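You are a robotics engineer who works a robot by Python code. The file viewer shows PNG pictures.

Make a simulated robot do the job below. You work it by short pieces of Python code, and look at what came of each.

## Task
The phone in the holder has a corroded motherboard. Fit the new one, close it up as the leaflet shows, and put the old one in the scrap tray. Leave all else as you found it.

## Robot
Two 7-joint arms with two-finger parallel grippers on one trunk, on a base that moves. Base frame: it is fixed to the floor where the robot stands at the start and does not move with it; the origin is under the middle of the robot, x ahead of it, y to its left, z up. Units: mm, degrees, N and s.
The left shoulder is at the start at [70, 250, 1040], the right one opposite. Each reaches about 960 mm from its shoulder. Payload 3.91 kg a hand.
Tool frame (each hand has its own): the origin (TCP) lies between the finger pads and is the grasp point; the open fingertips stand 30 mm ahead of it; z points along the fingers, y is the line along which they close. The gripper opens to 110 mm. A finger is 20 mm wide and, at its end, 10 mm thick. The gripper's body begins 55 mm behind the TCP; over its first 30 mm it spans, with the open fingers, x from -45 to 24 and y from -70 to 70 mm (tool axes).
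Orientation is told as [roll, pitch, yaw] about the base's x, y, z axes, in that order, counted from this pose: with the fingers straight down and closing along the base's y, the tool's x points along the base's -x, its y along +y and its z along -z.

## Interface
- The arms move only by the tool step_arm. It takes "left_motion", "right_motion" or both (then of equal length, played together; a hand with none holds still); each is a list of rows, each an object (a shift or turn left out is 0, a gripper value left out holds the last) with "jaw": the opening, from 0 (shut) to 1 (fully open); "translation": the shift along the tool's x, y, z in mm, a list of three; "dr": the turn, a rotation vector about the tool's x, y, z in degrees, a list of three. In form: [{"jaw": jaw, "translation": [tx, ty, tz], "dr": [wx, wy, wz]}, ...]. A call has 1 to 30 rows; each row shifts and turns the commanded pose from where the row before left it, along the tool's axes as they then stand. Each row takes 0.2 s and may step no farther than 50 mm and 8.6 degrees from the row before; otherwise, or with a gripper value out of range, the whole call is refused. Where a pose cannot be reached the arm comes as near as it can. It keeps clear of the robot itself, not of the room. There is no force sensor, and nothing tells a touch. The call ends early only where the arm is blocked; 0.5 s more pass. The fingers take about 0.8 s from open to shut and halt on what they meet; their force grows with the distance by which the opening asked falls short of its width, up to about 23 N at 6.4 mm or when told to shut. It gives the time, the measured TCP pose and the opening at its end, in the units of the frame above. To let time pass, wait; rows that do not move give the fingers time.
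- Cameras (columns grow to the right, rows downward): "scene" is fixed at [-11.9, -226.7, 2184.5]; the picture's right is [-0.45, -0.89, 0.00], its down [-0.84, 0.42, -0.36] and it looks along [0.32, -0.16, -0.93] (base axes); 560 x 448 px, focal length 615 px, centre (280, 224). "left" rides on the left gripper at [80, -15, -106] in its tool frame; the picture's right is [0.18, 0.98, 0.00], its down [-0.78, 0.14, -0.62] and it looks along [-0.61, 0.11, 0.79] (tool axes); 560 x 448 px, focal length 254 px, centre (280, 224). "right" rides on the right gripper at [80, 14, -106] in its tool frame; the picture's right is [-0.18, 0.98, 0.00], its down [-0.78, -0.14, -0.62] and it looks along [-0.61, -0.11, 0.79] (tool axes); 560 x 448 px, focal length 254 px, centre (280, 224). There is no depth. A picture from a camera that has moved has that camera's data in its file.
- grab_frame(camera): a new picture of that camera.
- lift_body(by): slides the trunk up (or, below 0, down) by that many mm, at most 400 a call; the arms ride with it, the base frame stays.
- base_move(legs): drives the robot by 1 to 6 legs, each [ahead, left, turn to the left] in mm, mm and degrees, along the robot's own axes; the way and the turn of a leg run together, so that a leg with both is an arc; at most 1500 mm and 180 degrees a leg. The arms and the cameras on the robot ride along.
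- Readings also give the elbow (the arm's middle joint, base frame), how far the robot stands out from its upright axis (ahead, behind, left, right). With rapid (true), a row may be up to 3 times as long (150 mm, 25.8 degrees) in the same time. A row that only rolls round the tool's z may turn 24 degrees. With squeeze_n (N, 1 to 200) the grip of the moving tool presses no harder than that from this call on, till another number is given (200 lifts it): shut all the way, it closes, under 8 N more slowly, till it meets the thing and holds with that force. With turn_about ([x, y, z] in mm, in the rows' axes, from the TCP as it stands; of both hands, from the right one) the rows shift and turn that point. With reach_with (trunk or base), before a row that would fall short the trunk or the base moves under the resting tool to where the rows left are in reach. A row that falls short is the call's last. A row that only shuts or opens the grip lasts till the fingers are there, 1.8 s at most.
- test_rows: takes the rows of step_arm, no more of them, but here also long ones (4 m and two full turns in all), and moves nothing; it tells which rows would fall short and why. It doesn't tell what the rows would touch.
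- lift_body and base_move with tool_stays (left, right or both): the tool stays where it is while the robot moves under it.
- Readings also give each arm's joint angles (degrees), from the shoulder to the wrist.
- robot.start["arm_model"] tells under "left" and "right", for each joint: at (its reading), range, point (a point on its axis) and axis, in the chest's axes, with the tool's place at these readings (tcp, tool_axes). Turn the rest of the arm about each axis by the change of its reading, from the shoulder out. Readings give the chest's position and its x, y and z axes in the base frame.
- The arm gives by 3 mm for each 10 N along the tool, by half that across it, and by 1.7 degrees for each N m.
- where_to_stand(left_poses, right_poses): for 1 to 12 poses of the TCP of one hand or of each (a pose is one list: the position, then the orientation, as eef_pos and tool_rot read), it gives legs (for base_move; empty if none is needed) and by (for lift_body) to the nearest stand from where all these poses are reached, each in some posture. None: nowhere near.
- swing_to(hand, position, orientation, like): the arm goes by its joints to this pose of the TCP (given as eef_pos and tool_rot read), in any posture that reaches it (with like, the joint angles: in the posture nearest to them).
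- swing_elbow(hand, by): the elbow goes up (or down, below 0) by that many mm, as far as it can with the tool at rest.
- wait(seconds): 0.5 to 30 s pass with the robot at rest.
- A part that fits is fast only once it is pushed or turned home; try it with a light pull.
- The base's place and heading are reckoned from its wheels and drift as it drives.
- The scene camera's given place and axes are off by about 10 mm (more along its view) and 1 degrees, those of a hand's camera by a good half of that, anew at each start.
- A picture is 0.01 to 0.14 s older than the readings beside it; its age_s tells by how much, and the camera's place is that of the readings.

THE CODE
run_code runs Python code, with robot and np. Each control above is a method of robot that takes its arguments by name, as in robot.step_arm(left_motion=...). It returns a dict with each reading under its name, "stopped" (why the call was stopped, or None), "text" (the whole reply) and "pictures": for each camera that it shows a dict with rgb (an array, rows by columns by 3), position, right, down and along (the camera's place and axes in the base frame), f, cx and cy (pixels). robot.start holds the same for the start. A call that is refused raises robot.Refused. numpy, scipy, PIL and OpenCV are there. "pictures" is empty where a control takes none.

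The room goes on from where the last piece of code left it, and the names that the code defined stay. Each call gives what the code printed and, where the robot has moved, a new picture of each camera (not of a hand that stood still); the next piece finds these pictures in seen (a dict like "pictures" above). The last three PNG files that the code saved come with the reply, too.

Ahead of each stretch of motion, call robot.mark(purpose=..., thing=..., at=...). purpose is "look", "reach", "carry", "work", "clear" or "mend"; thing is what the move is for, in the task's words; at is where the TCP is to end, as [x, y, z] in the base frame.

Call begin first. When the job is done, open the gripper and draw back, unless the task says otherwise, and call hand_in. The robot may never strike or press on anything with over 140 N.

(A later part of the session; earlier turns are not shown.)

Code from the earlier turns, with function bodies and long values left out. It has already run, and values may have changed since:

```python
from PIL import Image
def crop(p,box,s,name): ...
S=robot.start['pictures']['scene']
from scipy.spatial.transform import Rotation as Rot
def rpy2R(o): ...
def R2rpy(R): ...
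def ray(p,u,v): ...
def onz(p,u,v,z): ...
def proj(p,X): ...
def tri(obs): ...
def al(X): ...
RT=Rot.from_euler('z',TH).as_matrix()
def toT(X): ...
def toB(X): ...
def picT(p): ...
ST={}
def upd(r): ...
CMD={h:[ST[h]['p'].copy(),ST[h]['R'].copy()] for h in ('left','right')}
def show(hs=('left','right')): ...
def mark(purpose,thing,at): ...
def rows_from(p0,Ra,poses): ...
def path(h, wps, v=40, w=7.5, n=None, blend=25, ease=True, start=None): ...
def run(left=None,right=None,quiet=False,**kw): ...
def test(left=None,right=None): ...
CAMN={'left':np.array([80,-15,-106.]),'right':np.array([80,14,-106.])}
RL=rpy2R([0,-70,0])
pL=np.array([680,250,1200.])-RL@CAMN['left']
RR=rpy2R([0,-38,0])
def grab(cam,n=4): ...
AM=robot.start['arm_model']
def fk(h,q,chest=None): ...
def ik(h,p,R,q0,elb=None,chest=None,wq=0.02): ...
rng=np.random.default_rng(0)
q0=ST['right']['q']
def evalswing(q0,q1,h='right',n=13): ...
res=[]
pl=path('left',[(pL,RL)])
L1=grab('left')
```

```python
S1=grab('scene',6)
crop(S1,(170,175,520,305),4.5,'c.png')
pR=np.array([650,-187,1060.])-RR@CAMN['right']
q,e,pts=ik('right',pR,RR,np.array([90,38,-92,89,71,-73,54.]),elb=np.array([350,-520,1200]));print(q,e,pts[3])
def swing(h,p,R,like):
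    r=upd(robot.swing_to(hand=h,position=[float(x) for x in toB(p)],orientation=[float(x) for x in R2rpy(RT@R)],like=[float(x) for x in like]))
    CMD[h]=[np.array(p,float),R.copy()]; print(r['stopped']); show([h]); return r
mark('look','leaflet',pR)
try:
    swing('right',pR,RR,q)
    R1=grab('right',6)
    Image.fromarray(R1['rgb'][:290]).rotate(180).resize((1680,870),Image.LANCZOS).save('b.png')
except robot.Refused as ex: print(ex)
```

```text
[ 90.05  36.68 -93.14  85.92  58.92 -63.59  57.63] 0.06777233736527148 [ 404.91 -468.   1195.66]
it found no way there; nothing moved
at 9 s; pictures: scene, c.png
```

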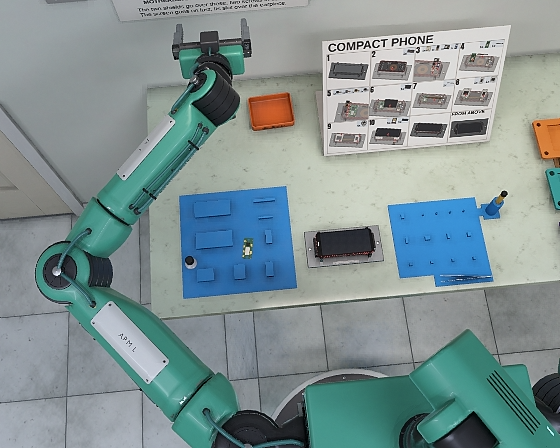

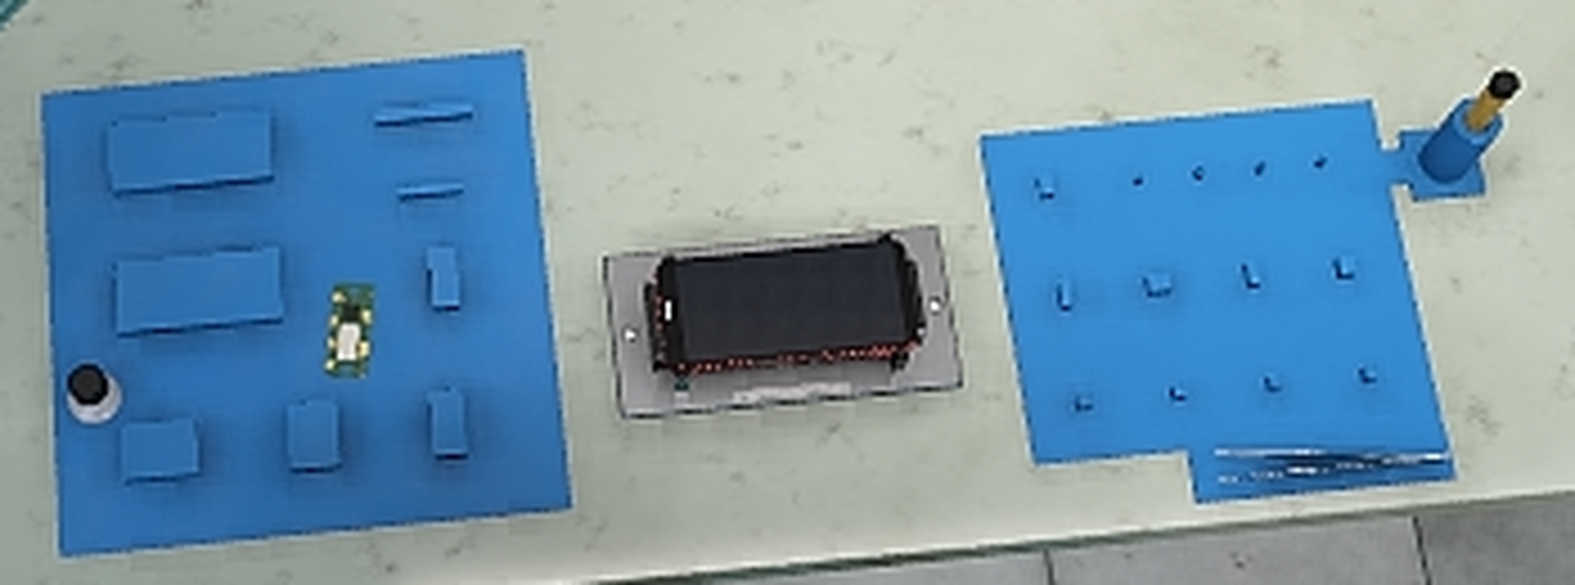

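```python
q0=ST['right']['q'].copy(); q2=q.copy()
def cost(qv,verbose=False):
    d1,P1,E1=evalswing(q0,qv,n=7); d2,P2,E2=evalswing(qv,q2,n=7)
    c=max(d1-150,0)**2+max(d2-150,0)**2
    c+=max(min(P1[0,2],P1[-1,2])-25-P1[:,2].min(),0)**2+max(min(P2[0,2],P2[-1,2])-15-P2[:,2].min(),0)**2
    E=np.vstack([E1,E2]);P=np.vstack([P1,P2])
    c+=(np.clip(940-E[:,2],0,None)**2*(E[:,0]>280)).sum()+(np.clip(E[:,1]+380,0,None)**2).sum()
    c+=(np.clip(P[:,0]-790,0,None)**2).sum()+(np.clip(1020-P[:,2],0,None)**2).sum()
    c+=0.3*np.linalg.norm(np.diff(P,axis=0),axis=1).sum()+1.0*(np.abs(qv-q0).sum()+np.abs(qv-q2).sum())
    if verbose: print(d1,d2,c);print(np.c_[P,E].round(0))
    return c
from scipy.optimize import minimize
rg=np.array(AM['right']['range'])
best=None
for s in ([45,40,0,90,60,0,40],[50,60,-10,70,60,10,40],[60,45,-30,80,60,-10,40]):
    o=minimize(cost,np.array(s,float),method='Nelder-Mead',bounds=[(a+8,b-8) for a,b in rg],options=dict(maxfev=350,initial_simplex=np.vstack([s,np.array(s)+15*np.eye(7)])))
    print(o.fun,o.x.round(0))
    if best is None or o.fun<best.fun: best=o
qv=best.x; cost(qv,True)
```

```text
1024.714239428978 [ -8.  37.  30. 105.  59.  85.  37.]
1037.388434972614 [-21.  35.  45. 115.  63.  89.  58.]
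1043.3716415500294 [-16.  39.  29. 120.  59.  87.  58.]
150.10452484526454 150.1132128373824 1024.714239428978
[[  79. -678. 1138.  379. -461. 1336.]
 [  47. -686. 1189.  404. -467. 1223.]
 [  55. -687. 1249.  390. -473. 1110.]
 [ 104. -684. 1294.  339. -478. 1009.]
 [ 180. -675. 1302.  256. -483.  932.]
 [ 259. -661. 1261.  154. -488.  888.]
 [ 314. -642. 1175.   44. -492.  882.]
 [ 314. -642. 1175.   44. -492.  882.]
 [ 509. -562. 1192.  137. -487.  884.]
 [ 662. -408. 1207.  224. -481.  911.]
 [ 745. -233. 1191.  299. -476.  960.]
 [ 772. -113. 1130.  357. -472. 1028.]
 [ 778. -102. 1055.  393. -469. 1109.]
 [ 778. -201. 1026.  405. -468. 1196.]]
at 9 s; pictures: none, as the robot has not moved
```

```python
a,A,pts=fk('right',qv)
mark('look','leaflet',pR)
try:
    swing('right',a,A,qv)
    swing('right',pR,RR,q2)
    R1=grab('right',6)
    Image.fromarray(R1['rgb'][:290]).rotate(180).resize((1680,870),Image.LANCZOS).save('b.png')
except robot.Refused as ex: print(ex)
```

```text
it found no way there; nothing moved
at 9 s; pictures: scene
```

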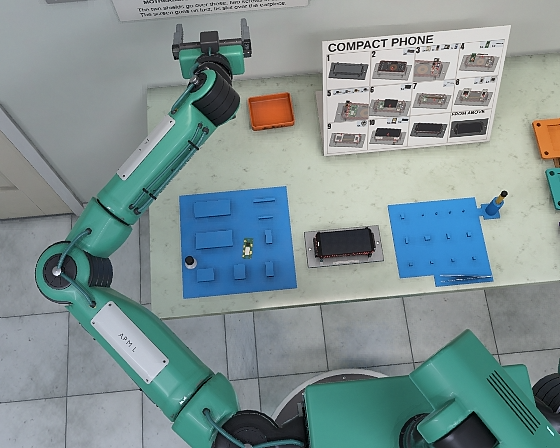

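```python
print(R2rpy(A),a)
for wps in ([([380,-560,1110],rpy2R([0,-15,0])),(pR,RR)],
            [([500,-700,1150],rpy2R([0,-60,-30])),(pR,RR)],
            [([500,-600,1400],rpy2R([0,-80,-30])),(pR,RR)],
            [([600,-800,1150],rpy2R([0,-60,-30])),(pR,RR)],
            [([380,-560,1110],rpy2R([0,-15,0])),([530,0,900],rpy2R([0,0,0]))],
            ):
    pr=path('right',wps,blend=80,v=48,w=8.4); print(len(pr)); 
    if len(pr)>30: pr=pr[1::2]+[pr[-1]]
    test(right=pr)
```

```text
[ 175.28   25.25 -153.69] [ 314.1  -642.   1174.96]
20
right hand would fall short: row 15, 16, 17, 18, 19, 20 (row 15: the arm would meet the robot's body; short by 44.0 mm and 2.0 degrees; another posture of the arm reaches the last pose; with reach_with the robot looks for a place from which the rows are in reach)
22
right hand would fall short: row 18, 19, 20, 21, 22 (row 18: the arm would meet the robot's body; short by 47.0 mm and 3.0 degrees; another posture of the arm reaches the last pose; with reach_with the robot looks for a place from which the rows are in reach)
25
right hand would fall short: row 18, 19, 20, 21, 22, 23, 24, 25 (row 18: the arm would meet the robot's body; short by 23.0 mm and 2.0 degrees; another posture of the arm reaches the last pose; with reach_with the robot looks for a place from which the rows are in reach)
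26
right hand would fall short: row 23, 24, 25, 26 (row 23: the arm would meet the robot's body; short by 41.0 mm and 2.0 degrees; another posture of the arm reaches the last pose; with reach_with the robot looks for a place from which the rows are in reach)
21
right hand would fall short: row 13, 14, 15, 16, 17, 18, 19, 20, 21 (row 13: the arm would meet the robot's body; short by 47.0 mm and 1.0 degrees; another posture of the arm reaches the last pose; with reach_with the robot looks for a place from which the rows are in reach)
at 9 s; pictures: scene
```

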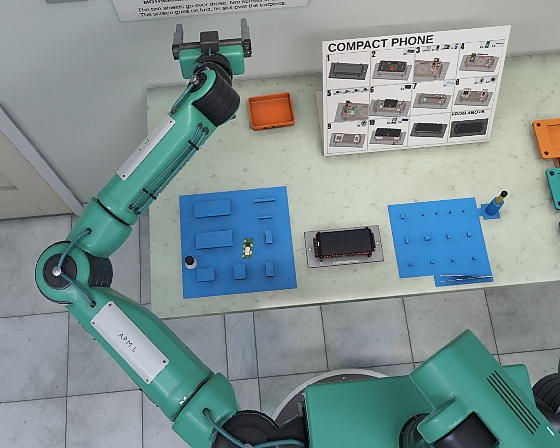

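```python
mark('look','leaflet',pR)
cands=[(pR,RR,[90,37,-93,86,-121,64,-122]),
       (np.array([700,-450,1150.]),rpy2R([0,-50,0]),[70,50,-60,80,60,-60,50]),
       (np.array([650,-600,1200.]),rpy2R([0,-70,-20]),[50,50,-40,80,60,-40,40]),
       (np.array([500,-700,1150.]),rpy2R([0,-60,-30]),[30,60,-30,100,40,-50,20]),
       (np.array([400,-750,1200.]),rpy2R([0,-75,-45]),[30,50,0,100,20,-50,20])]
for p,R,sd in cands:
    q,e,pts=ik('right',p,R,np.array(sd,float)); print(p,q.round(0),round(e,1),pts[3].round(0))
    try:
        swing('right',p,R,q); break
    except robot.Refused as ex: print(ex)
```

```text
[ 778.3  -201.   1025.72] [  90.   37.  -93.   86. -121.   64. -122.] 0.0 [ 405. -468. 1195.]
it found no way there; nothing moved
[ 700. -450. 1150.] [ 74.  67. -58.  99.  62. -64.  32.] 0.0 [ 238. -608. 1161.]
it found no way there; nothing moved
[ 650. -600. 1200.] [ 50.  81. -35. 103.  40. -53.  49.] 0.0 [ 141. -638. 1161.]
it found no way there; nothing moved
[ 500. -700. 1150.] [  6.  53.  39. 111.  37. -82.  15.] 0.0 [ 111. -574.  971.]
it found no way there; nothing moved
[ 400. -750. 1200.] [  9.  43.  55. 119.  22. -81.   7.] 0.0 [ 126. -530.  920.]
None
right p [ 400.16 -749.82 1199.7 ] rpy [ -0.8 -75.1 -44.2] w 110.0 err [ 0.16  0.18 -0.3 ] [-0.22  0.07  0.03] q [ 98.   6.  86. 119. -24. -80. -89.] e [ 462. -305. 1259.]
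chest [   5.7     4.13 1197.2 ] t 13.7
at 14 s; pictures: scene, right
```

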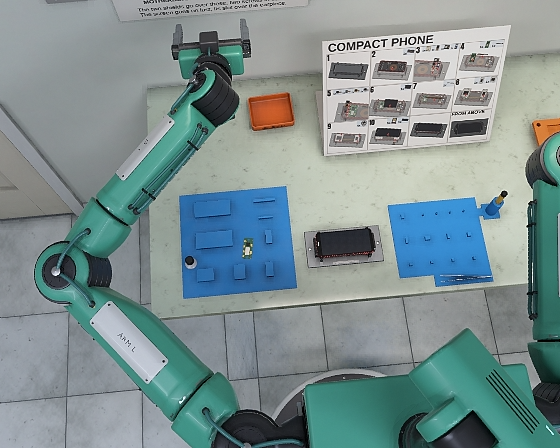

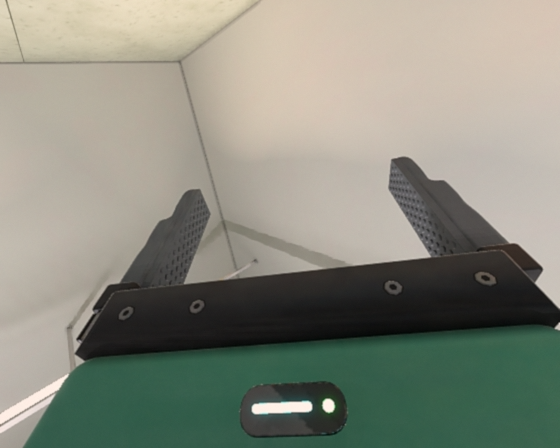

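```python
q0=ST['right']['q'].copy()
dv,P,E=evalswing(q0,q2,n=9);print(dv);print(np.c_[P,E].round(0))
# self-motion at the present pose
p,R=CMD['right']; q=q0.copy(); sh=fk('right',q)[2][1]; wr=fk('right',q)[2][5]; ax=(wr-sh)/np.linalg.norm(wr-sh); e0=fk('right',q)[2][3]
for ang in range(0,220,20):
    et=sh+Rot.from_rotvec(ax*np.radians(ang)).apply(e0-sh)
    q,e,pts=ik('right',p,R,q,elb=et,wq=0.001); print(ang,q.round(0),round(e,1),pts[3].round(0))
```

```text
605.2302913551508
[[ 396. -748. 1204.  463. -305. 1258.]
 [ 375. -751. 1413.  459. -329. 1257.]
 [ 384. -662. 1591.  454. -350. 1256.]
 [ 437. -511. 1698.  448. -370. 1252.]
 [ 526. -343. 1709.  443. -388. 1246.]
 [ 633. -203. 1622.  436. -406. 1236.]
 [ 728. -125. 1455.  429. -424. 1225.]
 [ 783. -125. 1243.  418. -445. 1211.]
 [ 778. -200. 1027.  405. -467. 1197.]]
0 [ 99.   6.  87. 119. -24. -79. -89.] 0.0 [ 464. -304. 1258.]
20 [ 115.    6.   96.  119.  -29.  -71. -106.] 0.0 [ 431. -307. 1364.]
40 [ 132.    9.  105.  119.  -31.  -63. -122.] 0.0 [ 369. -327. 1454.]
60 [ 148.   15.  113.  119.  -31.  -53. -140.] 0.0 [ 284. -363. 1516.]
80 [ 163.   22.  120.  119.  -26.  -45. -161.] 0.0 [ 188. -410. 1543.]
100 [ 170.   26.  122.  119.  -23.  -41. -171.] 0.0 [ 144. -433. 1543.]
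120 [ 170.   26.  122.  119.  -23.  -41. -171.] 0.1 [ 144. -434. 1543.]
140 [ 170.   26.  122.  119.  -23.  -41. -171.] 0.2 [ 144. -434. 1543.]
160 [ 170.   26.  122.  119.  -23.  -41. -171.] 0.3 [ 144. -434. 1543.]
180 [ 170.   26.  122.  119.  -23.  -41. -171.] 0.4 [ 144. -434. 1543.]
200 [ 170.   26.  122.  119.  -23.  -41. -171.] 0.4 [ 144. -434. 1543.]
at 14 s; pictures: none, as the robot has not moved
```

```python
q=q0.copy()
for ang in range(0,-260,-20):
    et=sh+Rot.from_rotvec(ax*np.radians(ang)).apply(e0-sh)
    q,e,pts=ik('right',p,R,q,elb=et,wq=0.001); print(ang,q.round(0),round(e,1),pts[3].round(0))
print(sh,wr)
for qv_ in ([30,30,20,110,20,-70,0],[40,45,-10,100,30,-60,10]):
    for a_,b_ in ((q0,np.array(qv_,float)),(np.array(qv_,float),q2)):
        dv,P,E=evalswing(a_,b_,n=5);print(dv);print(np.c_[P,E].round(0))
```

```text
0 [ 99.   6.  87. 119. -24. -79. -89.] 0.0 [ 464. -304. 1258.]
-20 [ 82.   8.  77. 119. -17. -86. -72.] 0.0 [ 462. -320. 1147.]
-40 [ 66.  13.  69. 119.  -8. -89. -55.] 0.0 [ 426. -352. 1046.]
-60 [ 50.  20.  62. 119.   1. -90. -37.] 0.0 [ 361. -398.  967.]
-80 [ 34.  28.  57. 119.  10. -89. -19.] 0.0 [ 274. -450.  920.]
-100 [ 18.  38.  55. 119.  19. -84.  -2.] 0.0 [ 176. -503.  911.]
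-120 [ -1.  47.  56. 119.  25. -77.  15.] 0.0 [  79. -550.  940.]
-140 [-24.  56.  63. 119.  30. -69.  32.] 0.0 [  -5. -585. 1003.]
-160 [-54.  62.  78. 119.  32. -60.  49.] 0.0 [ -66. -605. 1094.]
-180 [-66.  62.  84. 119.  32. -57.  55.] 0.0 [ -80. -608. 1129.]
-200 [-66.  62.  84. 119.  32. -57.  55.] 0.0 [ -80. -608. 1129.]
-220 [-66.  62.  84. 119.  32. -57.  55.] 0.1 [ -80. -608. 1129.]
-240 [-66.  62.  84. 119.  32. -57.  55.] 0.2 [ -80. -608. 1129.]
[  72.12 -243.95 1197.89] [ 265.48 -617.78 1252.22]
141.63309181038136
[[ 396. -748. 1204.  463. -305. 1258.]
 [ 378. -776. 1283.  456. -345. 1147.]
 [ 440. -742. 1340.  416. -382. 1046.]
 [ 555. -660. 1312.  347. -418.  964.]
 [ 649. -554. 1168.  260. -450.  911.]]
130.36605187383796
[[ 649. -554. 1168.  260. -450.  911.]
 [ 742. -352. 1195.  328. -452.  970.]
 [ 767. -199. 1167.  375. -454. 1042.]
 [ 771. -144. 1097.  401. -459. 1119.]
 [ 778. -200. 1027.  405. -467. 1197.]]
277.1821329843867
[[ 396. -748. 1204.  463. -305. 1258.]
 [ 367. -780. 1367.  451. -369. 1167.]
 [ 466. -701. 1474.  411. -427. 1087.]
 [ 636. -571. 1411.  348. -479. 1026.]
 [ 738. -463. 1158.  271. -525.  992.]]
49.15204322812738
[[ 738. -463. 1158.  271. -525.  992.]
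 [ 774. -334. 1132.  321. -509. 1029.]
 [ 784. -237. 1098.  361. -494. 1077.]
 [ 781. -190. 1059.  390. -479. 1134.]
 [ 778. -200. 1027.  405. -467. 1197.]]
at 14 s; pictures: none, as the robot has not moved
```

```python
mark('look','leaflet',pR)
try:
    swing('right',pR,RR,q2)
except robot.Refused as ex:
    print(ex)
    r=upd(robot.swing_elbow(hand='right',by=-350)); print(r['stopped']); show(['right'])
    pr=path('right',[(pR,RR)]); test(right=pr)
```

```text
None
right p [ 778.08 -200.86 1025.1 ] rpy [  0.1 -38.1  -0. ] w 110.0 err [-0.22  0.14 -0.62] [ 0.08 -0.1   0.06] q [ 90.  37. -93.  87.  58. -64.  58.] e [ 403. -471. 1198.]
chest [   7.2     5.24 1197.3 ] t 19.2
at 19 s; pictures: scene, right
```

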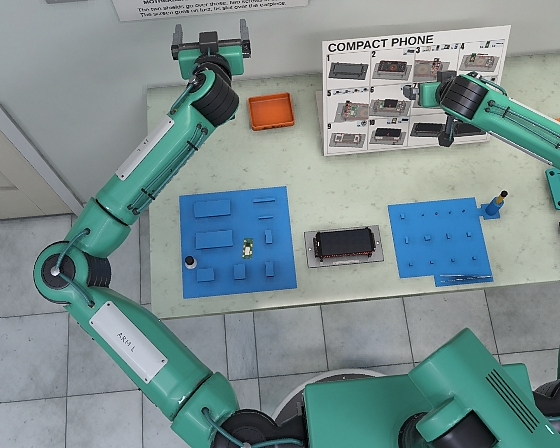

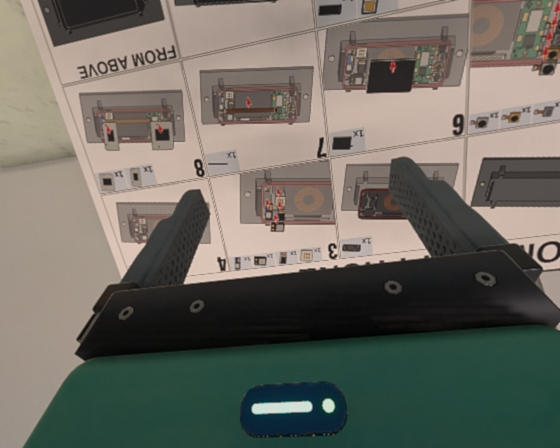

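```python
R1=grab('right',8)
def rot180(p,box,s,name):
    im=Image.fromarray(p['rgb']).crop(box).rotate(180); im.resize((int(im.width*s),int(im.height*s)),Image.BICUBIC).save(name)
rot180(R1,(300,0,560,160),6,'a.png')
rot180(R1,(60,40,330,200),6,'b.png')
rot180(R1,(100,150,400,280),5,'c.png')
```

```text
at 19 s; pictures: a.png, b.png, c.png
```

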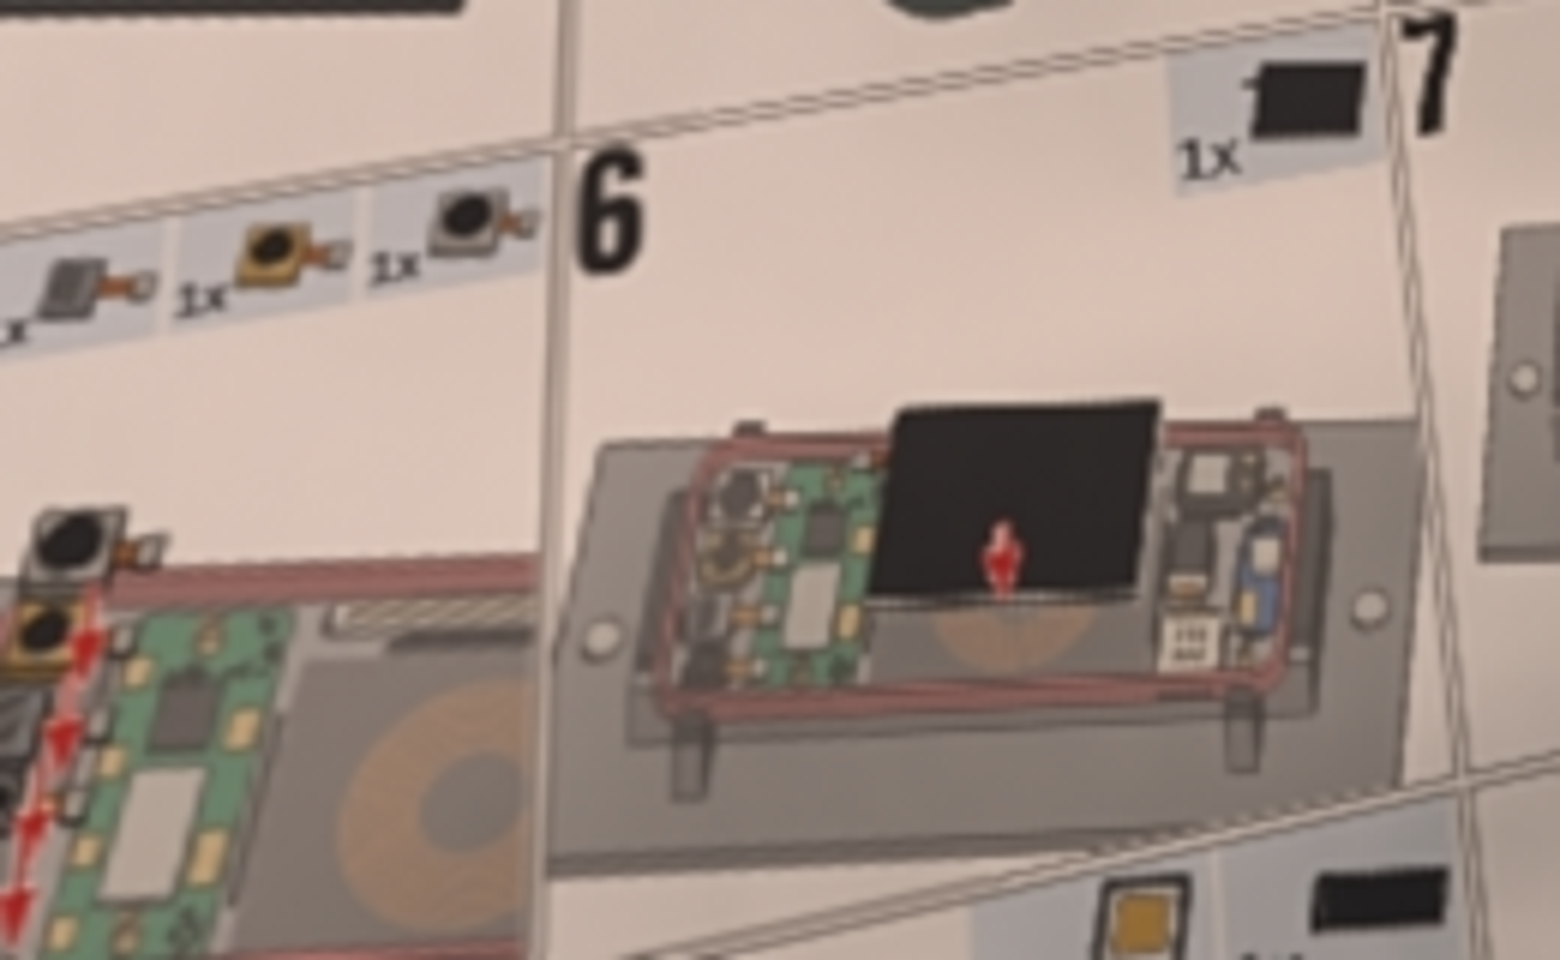

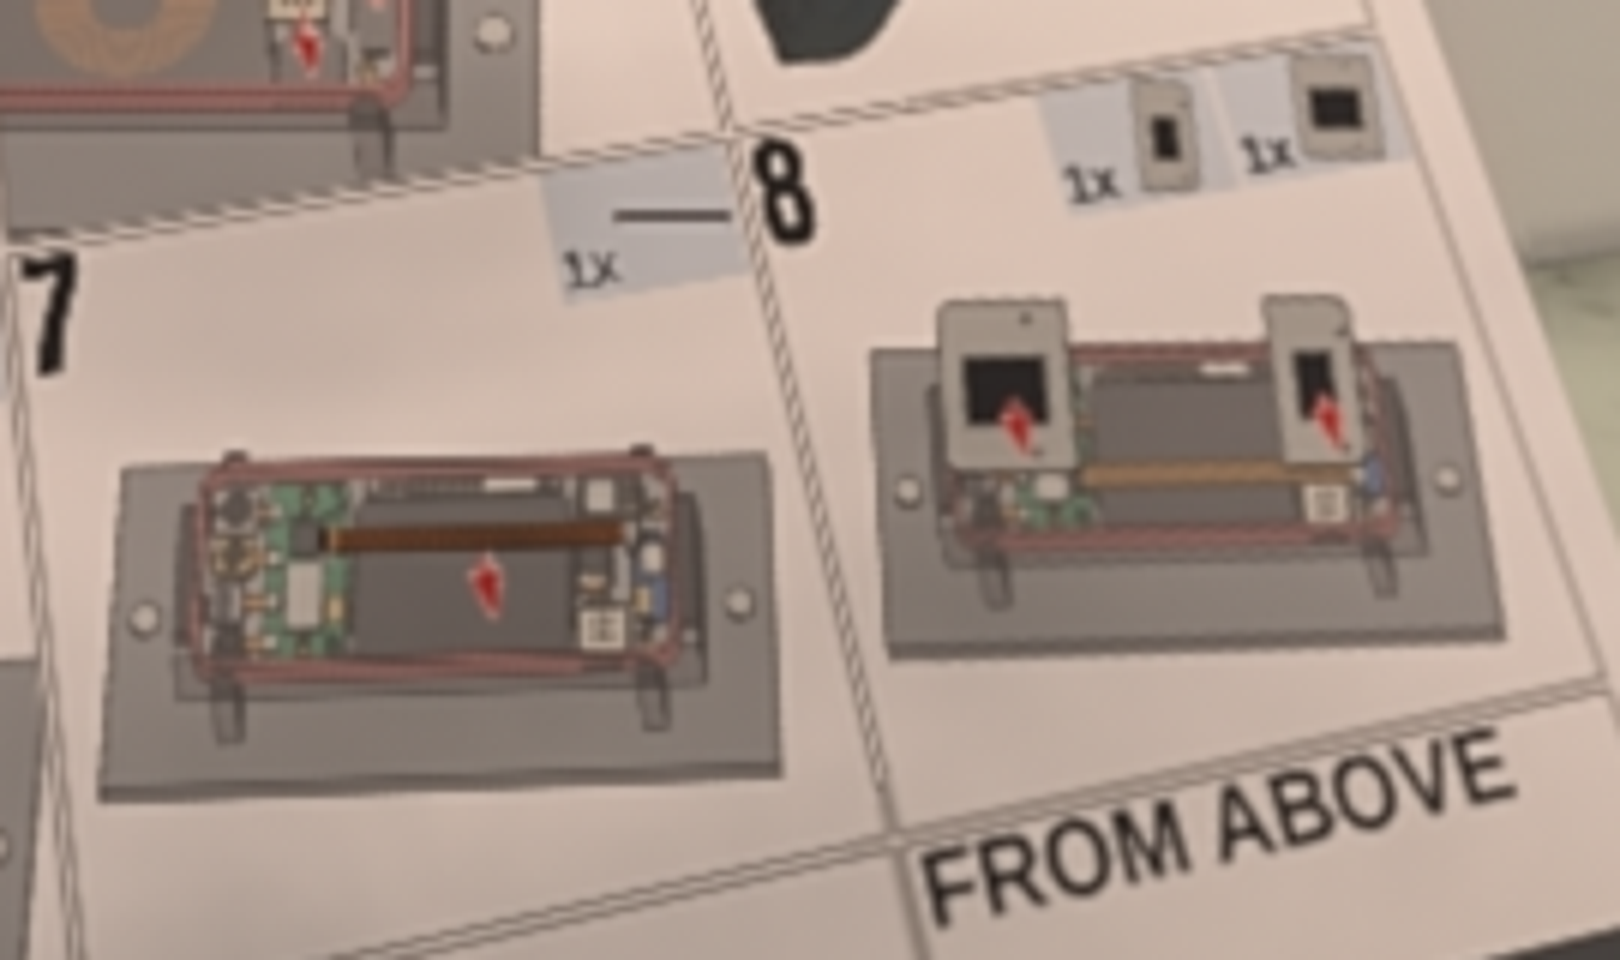

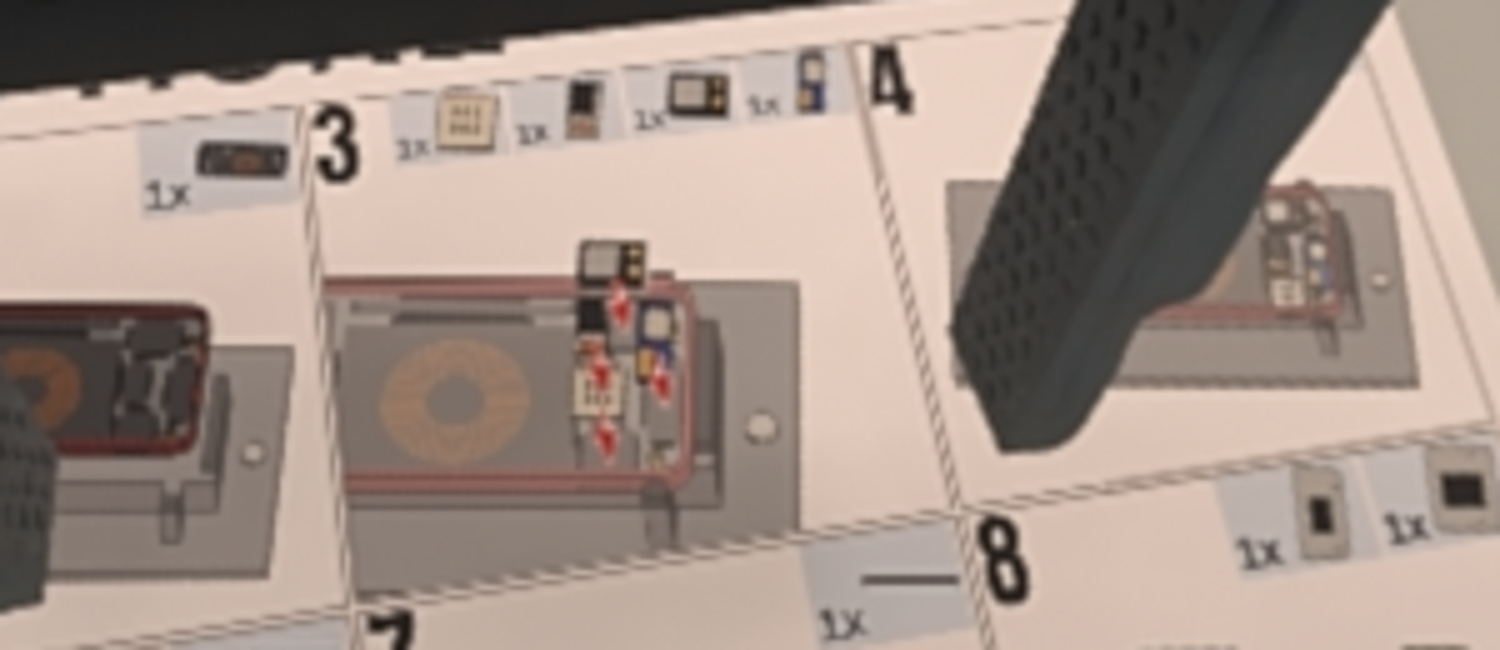

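```python
for n_,uv,z in (('cup',(190.3,262.5),812),('knob',(189.5,260.3),840)): print(n_,toT(onz(S,*uv,z)))
RR2=rpy2R([0,-30,0]); pR2=np.array([625,-70,985.])-RR2@CAMN['right']; print(pR2)
pL2=np.array([520,330,930.]); RL2=rpy2R([0,0,0])
pl=path('left',[(pL2,RL2)]); pr=path('right',[([730,-150,980],None),(pR2,RR2)],n=len(pl))
test(left=pl,right=pr)
mark('look','leaflet and suction cup',pR2)
run(left=pl,right=pr)
R2=grab('right',8);L2=grab('left',8)
rot180(R2,(100,0,480,260),4,'a.png')
rot180(L2,(100,0,480,260),4,'b.png')
```

```text
cup [514.58 366.69 812.  ]
knob [510.96 364.86 840.  ]
[747.28 -84.   933.2 ]
every row is in reach
left p [520.   331.85 931.  ] rpy [-0.2 -0.1 -0. ] w 109.9 err [0.   1.85 1.  ] [-0.2 -0.1 -0. ] q [ 74.  63. -83. 113.  80. -86.  50.] e [ 265.  606. 1150.]
right p [747.69 -84.61 933.7 ] rpy [ -0.1 -30.2  -0. ] w 110.0 err [ 0.41 -0.61  0.5 ] [-0.09 -0.2  -0.05] q [ 82.  24. -93.  82.  56. -68.  66.] e [ 443. -389. 1151.]
chest [   6.8     4.88 1202.6 ] t 22.8
at 23 s; pictures: scene, right, left, a.png, b.png
```

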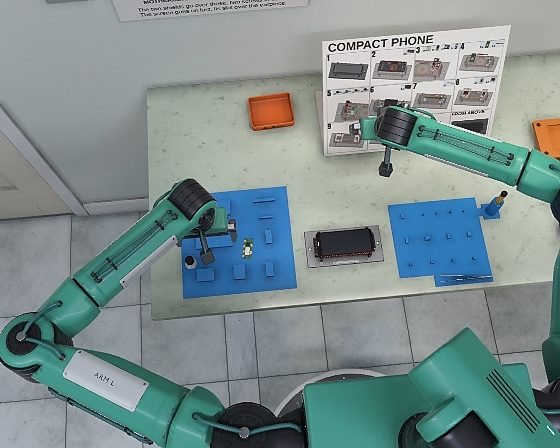

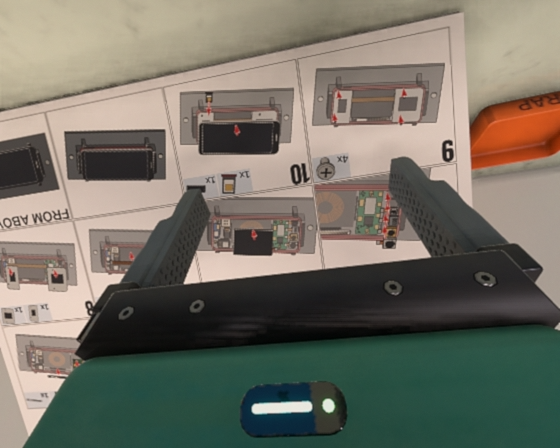

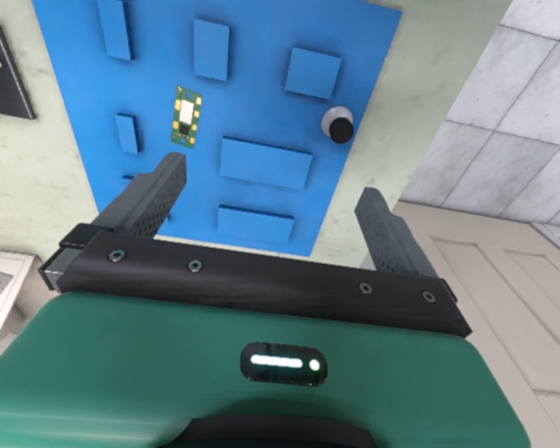

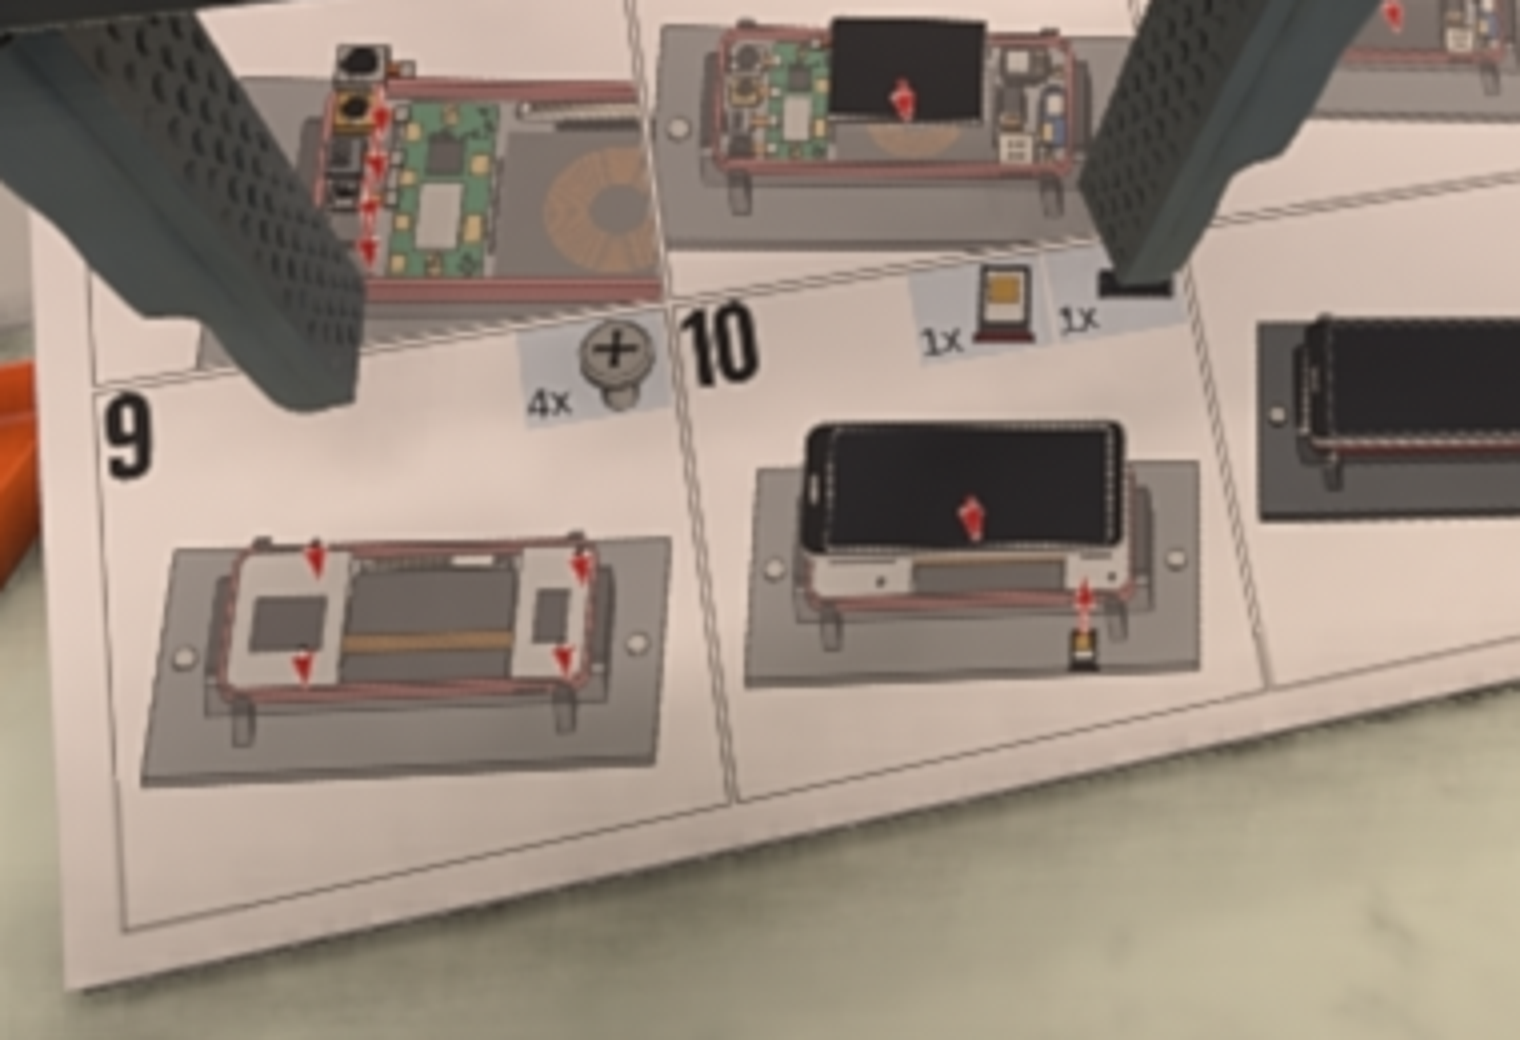

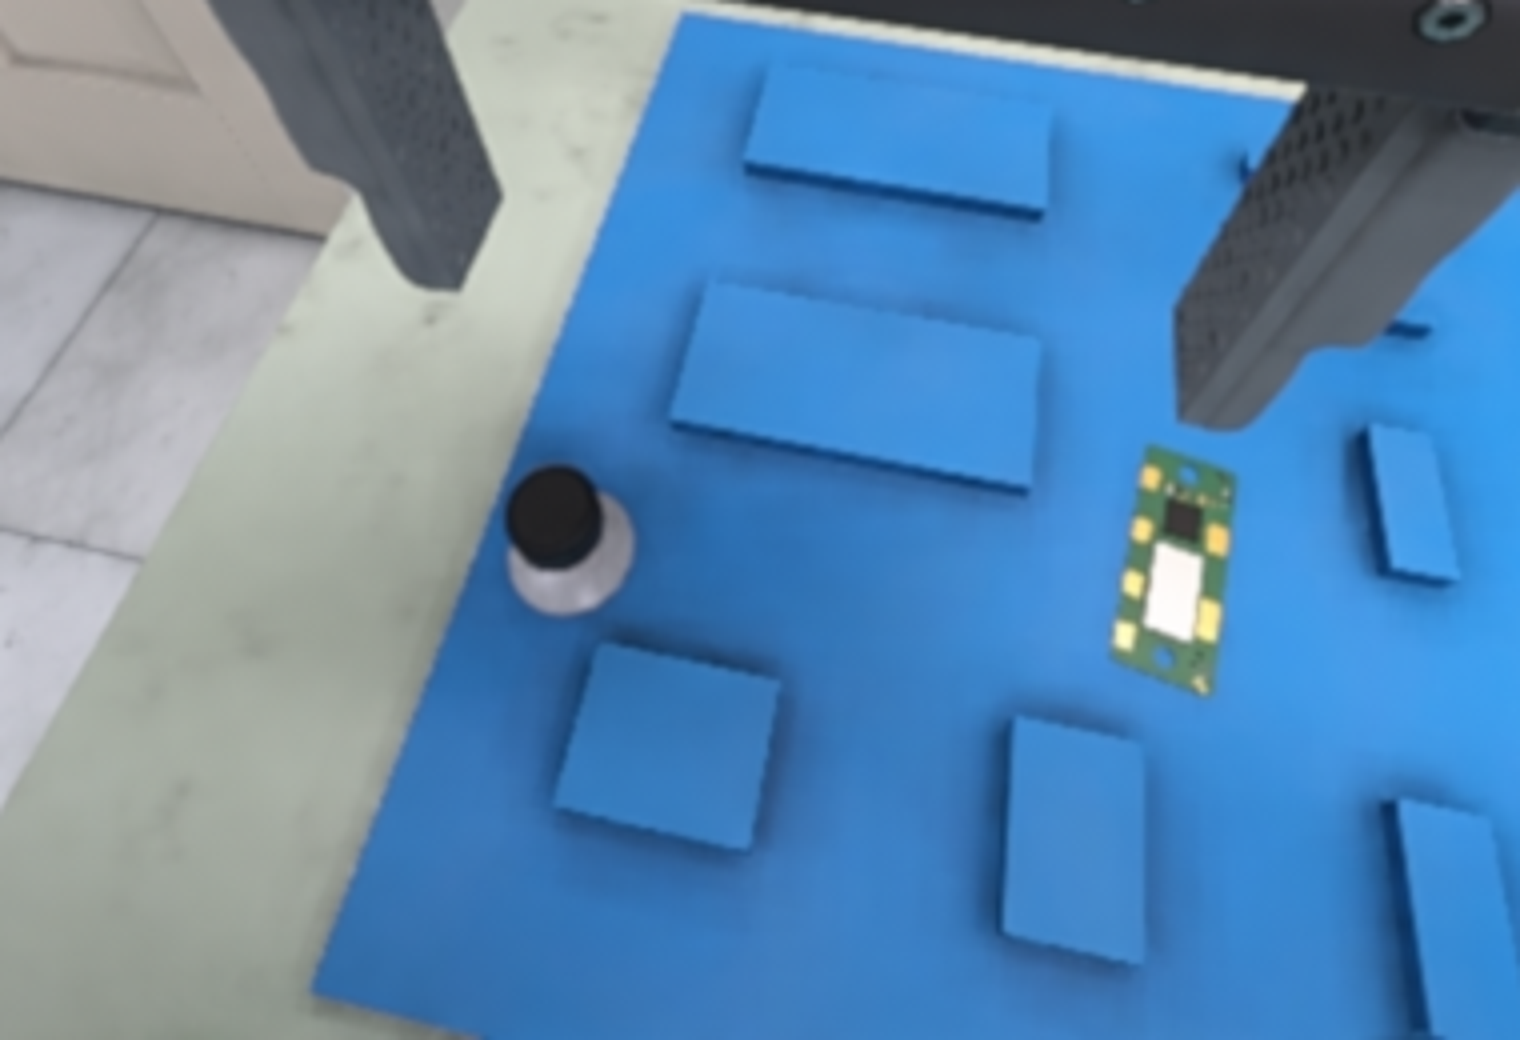

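```python
VW={'R1':R1,'R2':R2,'L1':L1,'L2':L2}
pR3=np.array([555,-12,900.]); RR3=rpy2R([0,0,0])
pL3=np.array([513,365,890.]); RL3=rpy2R([0,0,0])
pr=path('right',[(pR3,RR3)]); pl=path('left',[(pL3,RL3,60)],n=len(pr))
test(left=pl,right=pr)
mark('look','phone in the holder',pR3)
run(left=pl,right=pr)
R3=VW['R3']=grab('right',8);L3=VW['L3']=grab('left',8)
rot180(R3,(130,0,430,180),5,'a.png')
rot180(L3,(100,0,480,260),4,'b.png')
```

```text
every row is in reach
left p [512.94 365.14 890.1 ] rpy [-0.2  0.  -0. ] w 59.7 err [-0.06  0.14  0.1 ] [-0.2  0.  -0. ] q [ 71.  66. -84. 112.  78. -82.  46.] e [ 238.  613. 1139.]
right p [553.68 -11.55 901.  ] rpy [ 0.  -0.2 -0. ] w 110.0 err [-1.32  0.45  1.  ] [-0.  -0.2 -0. ] q [ 78.  21. -90.  97.  78. -87.  77.] e [ 442. -369. 1116.]
chest [   5.98    4.77 1196.5 ] t 24.6
at 25 s; pictures: scene, right, left, a.png, b.png
```

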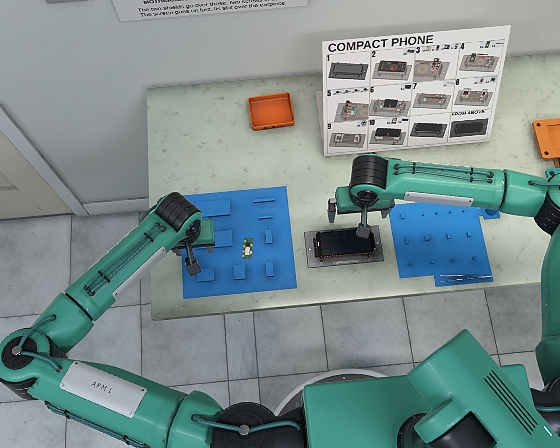

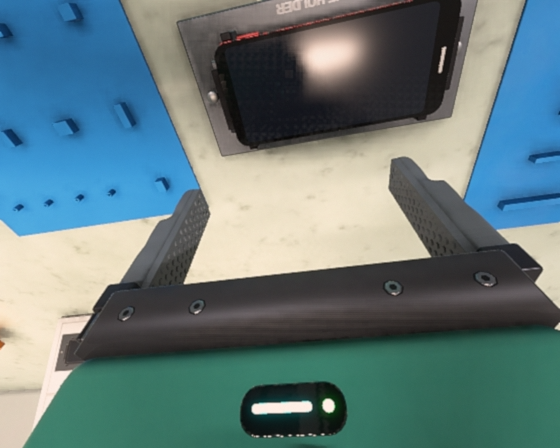

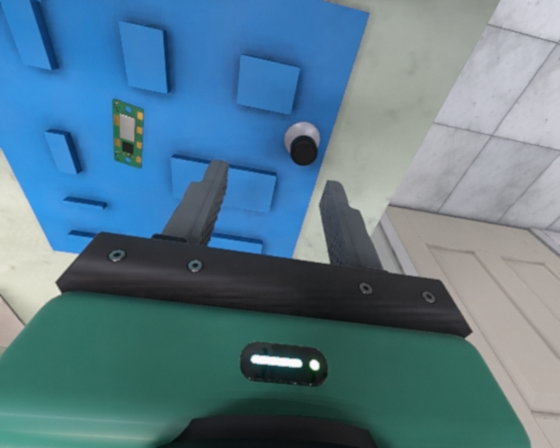

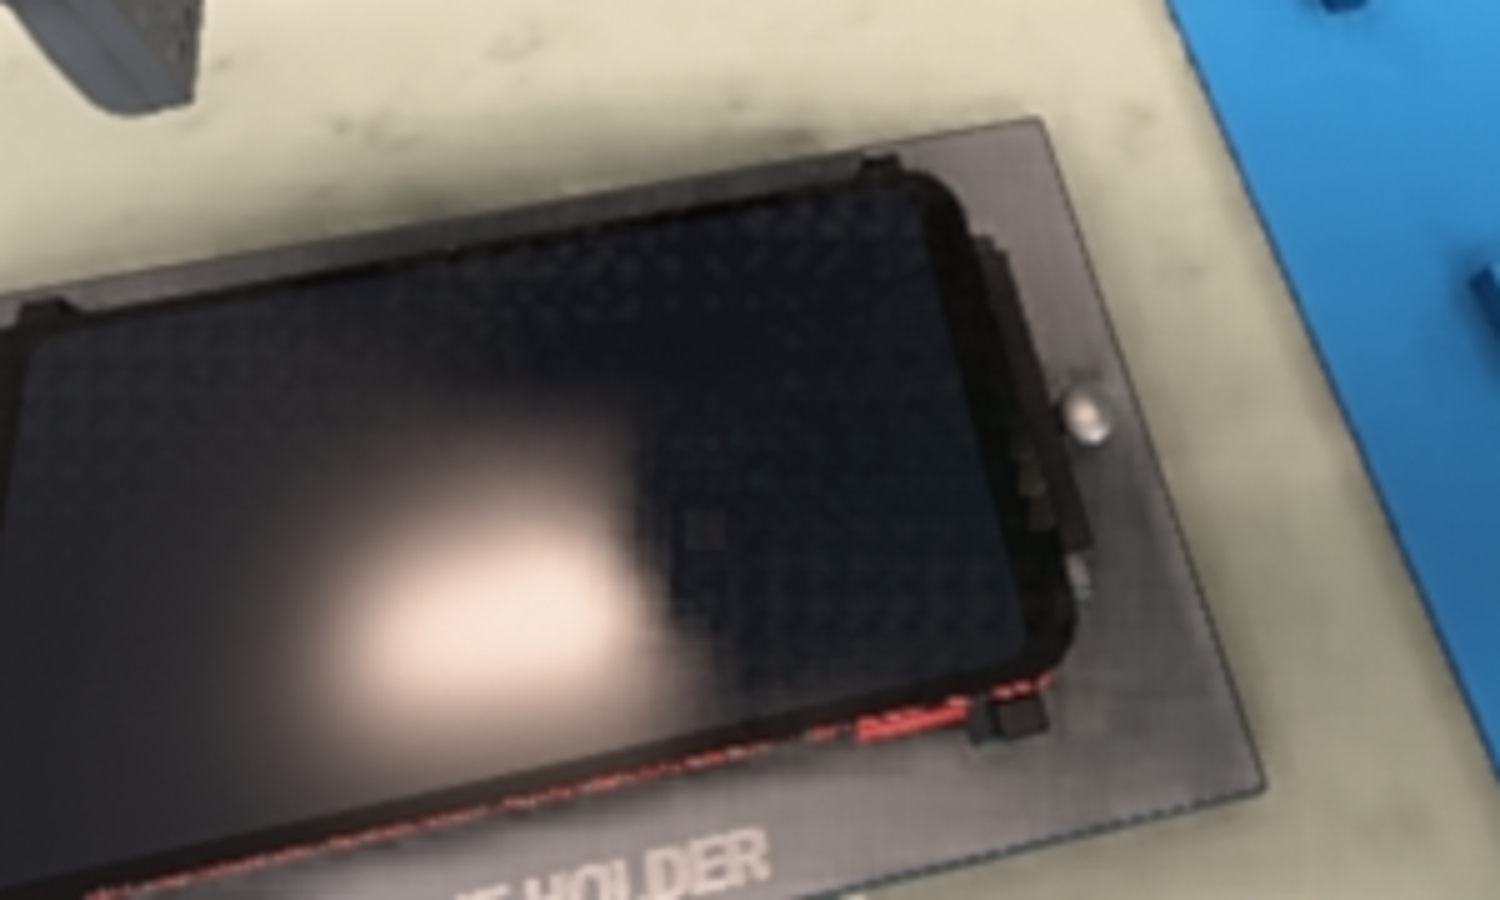

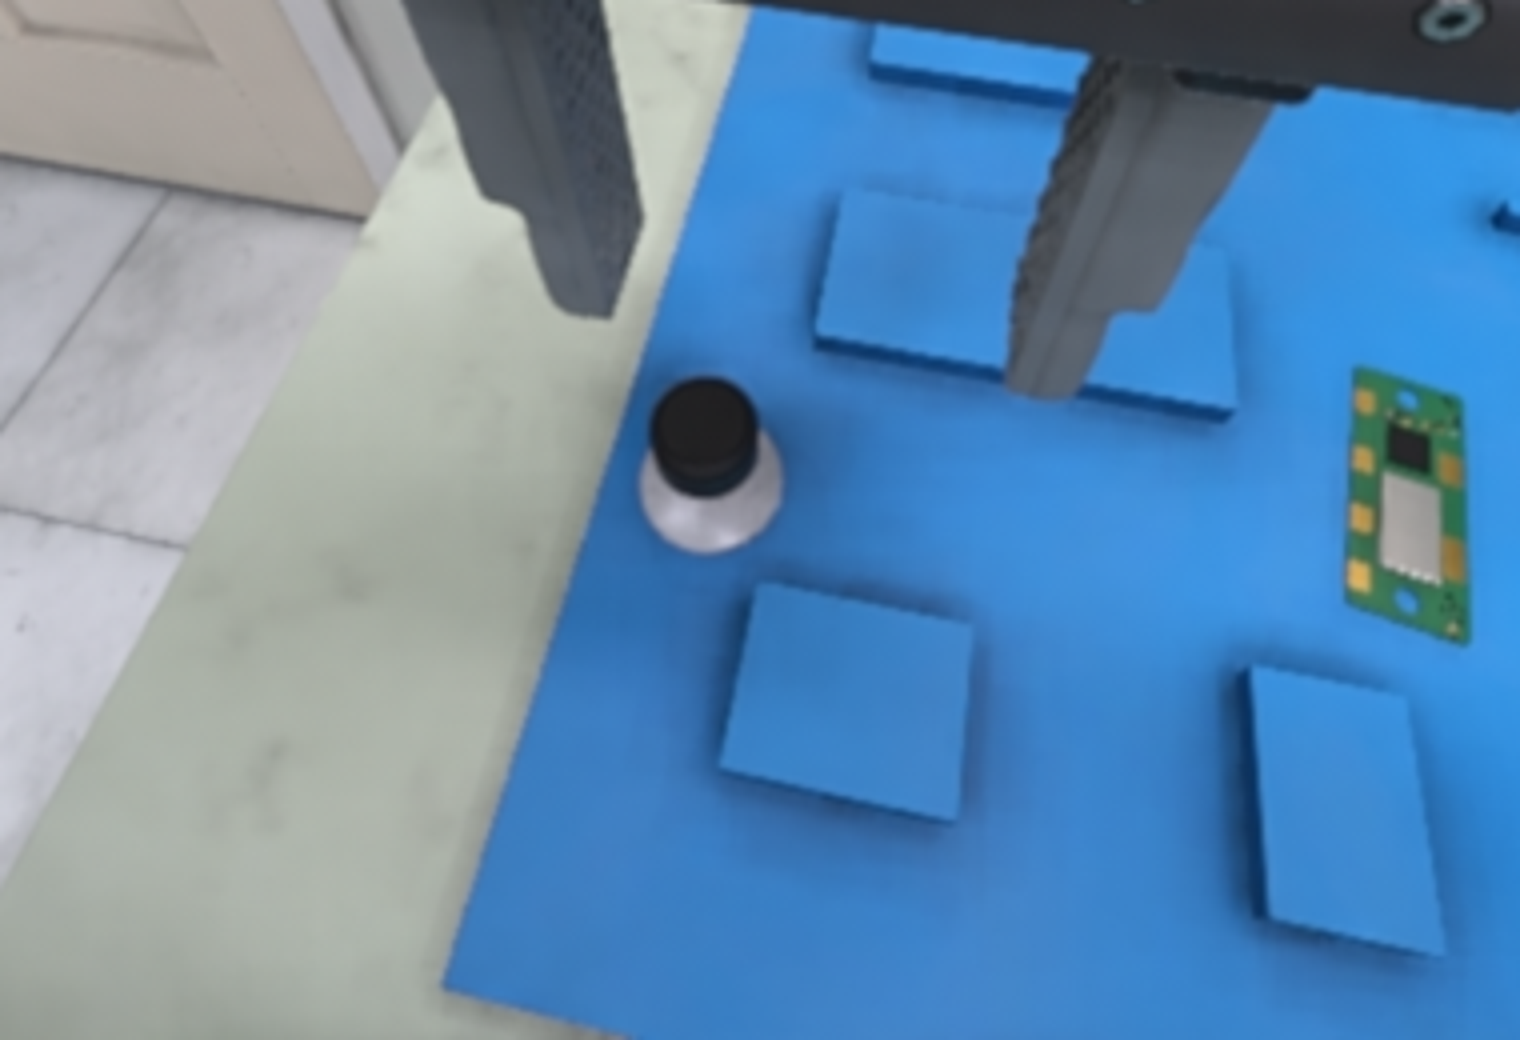

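```python
from PIL import ImageDraw
def grid(p,box,s,name,step=10,marks=None,gamma=1.0,lines=None):
    a=p['rgb'] if isinstance(p,dict) else p
    if gamma!=1: a=(255*(a/255.)**gamma).astype(np.uint8)
    im=Image.fromarray(a).crop(box); im=im.resize((int(im.width*s),int(im.height*s)),Image.BICUBIC); d=ImageDraw.Draw(im)
    x0,y0=box[:2]
    if step:
      for x in range(-(-x0//step)*step,box[2],step):
        d.line([((x-x0)*s,0),((x-x0)*s,8)],fill=(255,255,0)); d.text(((x-x0)*s+2,8),str(x),fill=(255,255,0))
      for y in range(-(-y0//step)*step,box[3],step):
        d.line([(0,(y-y0)*s),(8,(y-y0)*s)],fill=(255,255,0)); d.text((10,(y-y0)*s-4),str(y),fill=(255,255,0))
    if marks is not None:
        for u,v in marks:
            X,Y=(u-x0)*s,(v-y0)*s; d.line([(X-4,Y),(X+4,Y)],fill=(255,0,255)); d.line([(X,Y-4),(X,Y+4)],fill=(255,0,255))
    if lines is not None:
        for L in lines: d.line([((u-x0)*s,(v-y0)*s) for u,v in L],fill=(0,255,0))
    if name: im.save(name)
    return im
grid(L2,(0,0,560,280),3,'a.png',20);grid(L3,(0,0,560,280),3,'b.png',20);grid(R3,(0,0,560,280),3,'c.png',20)
```

```text
at 25 s; pictures: a.png, b.png, c.png
```

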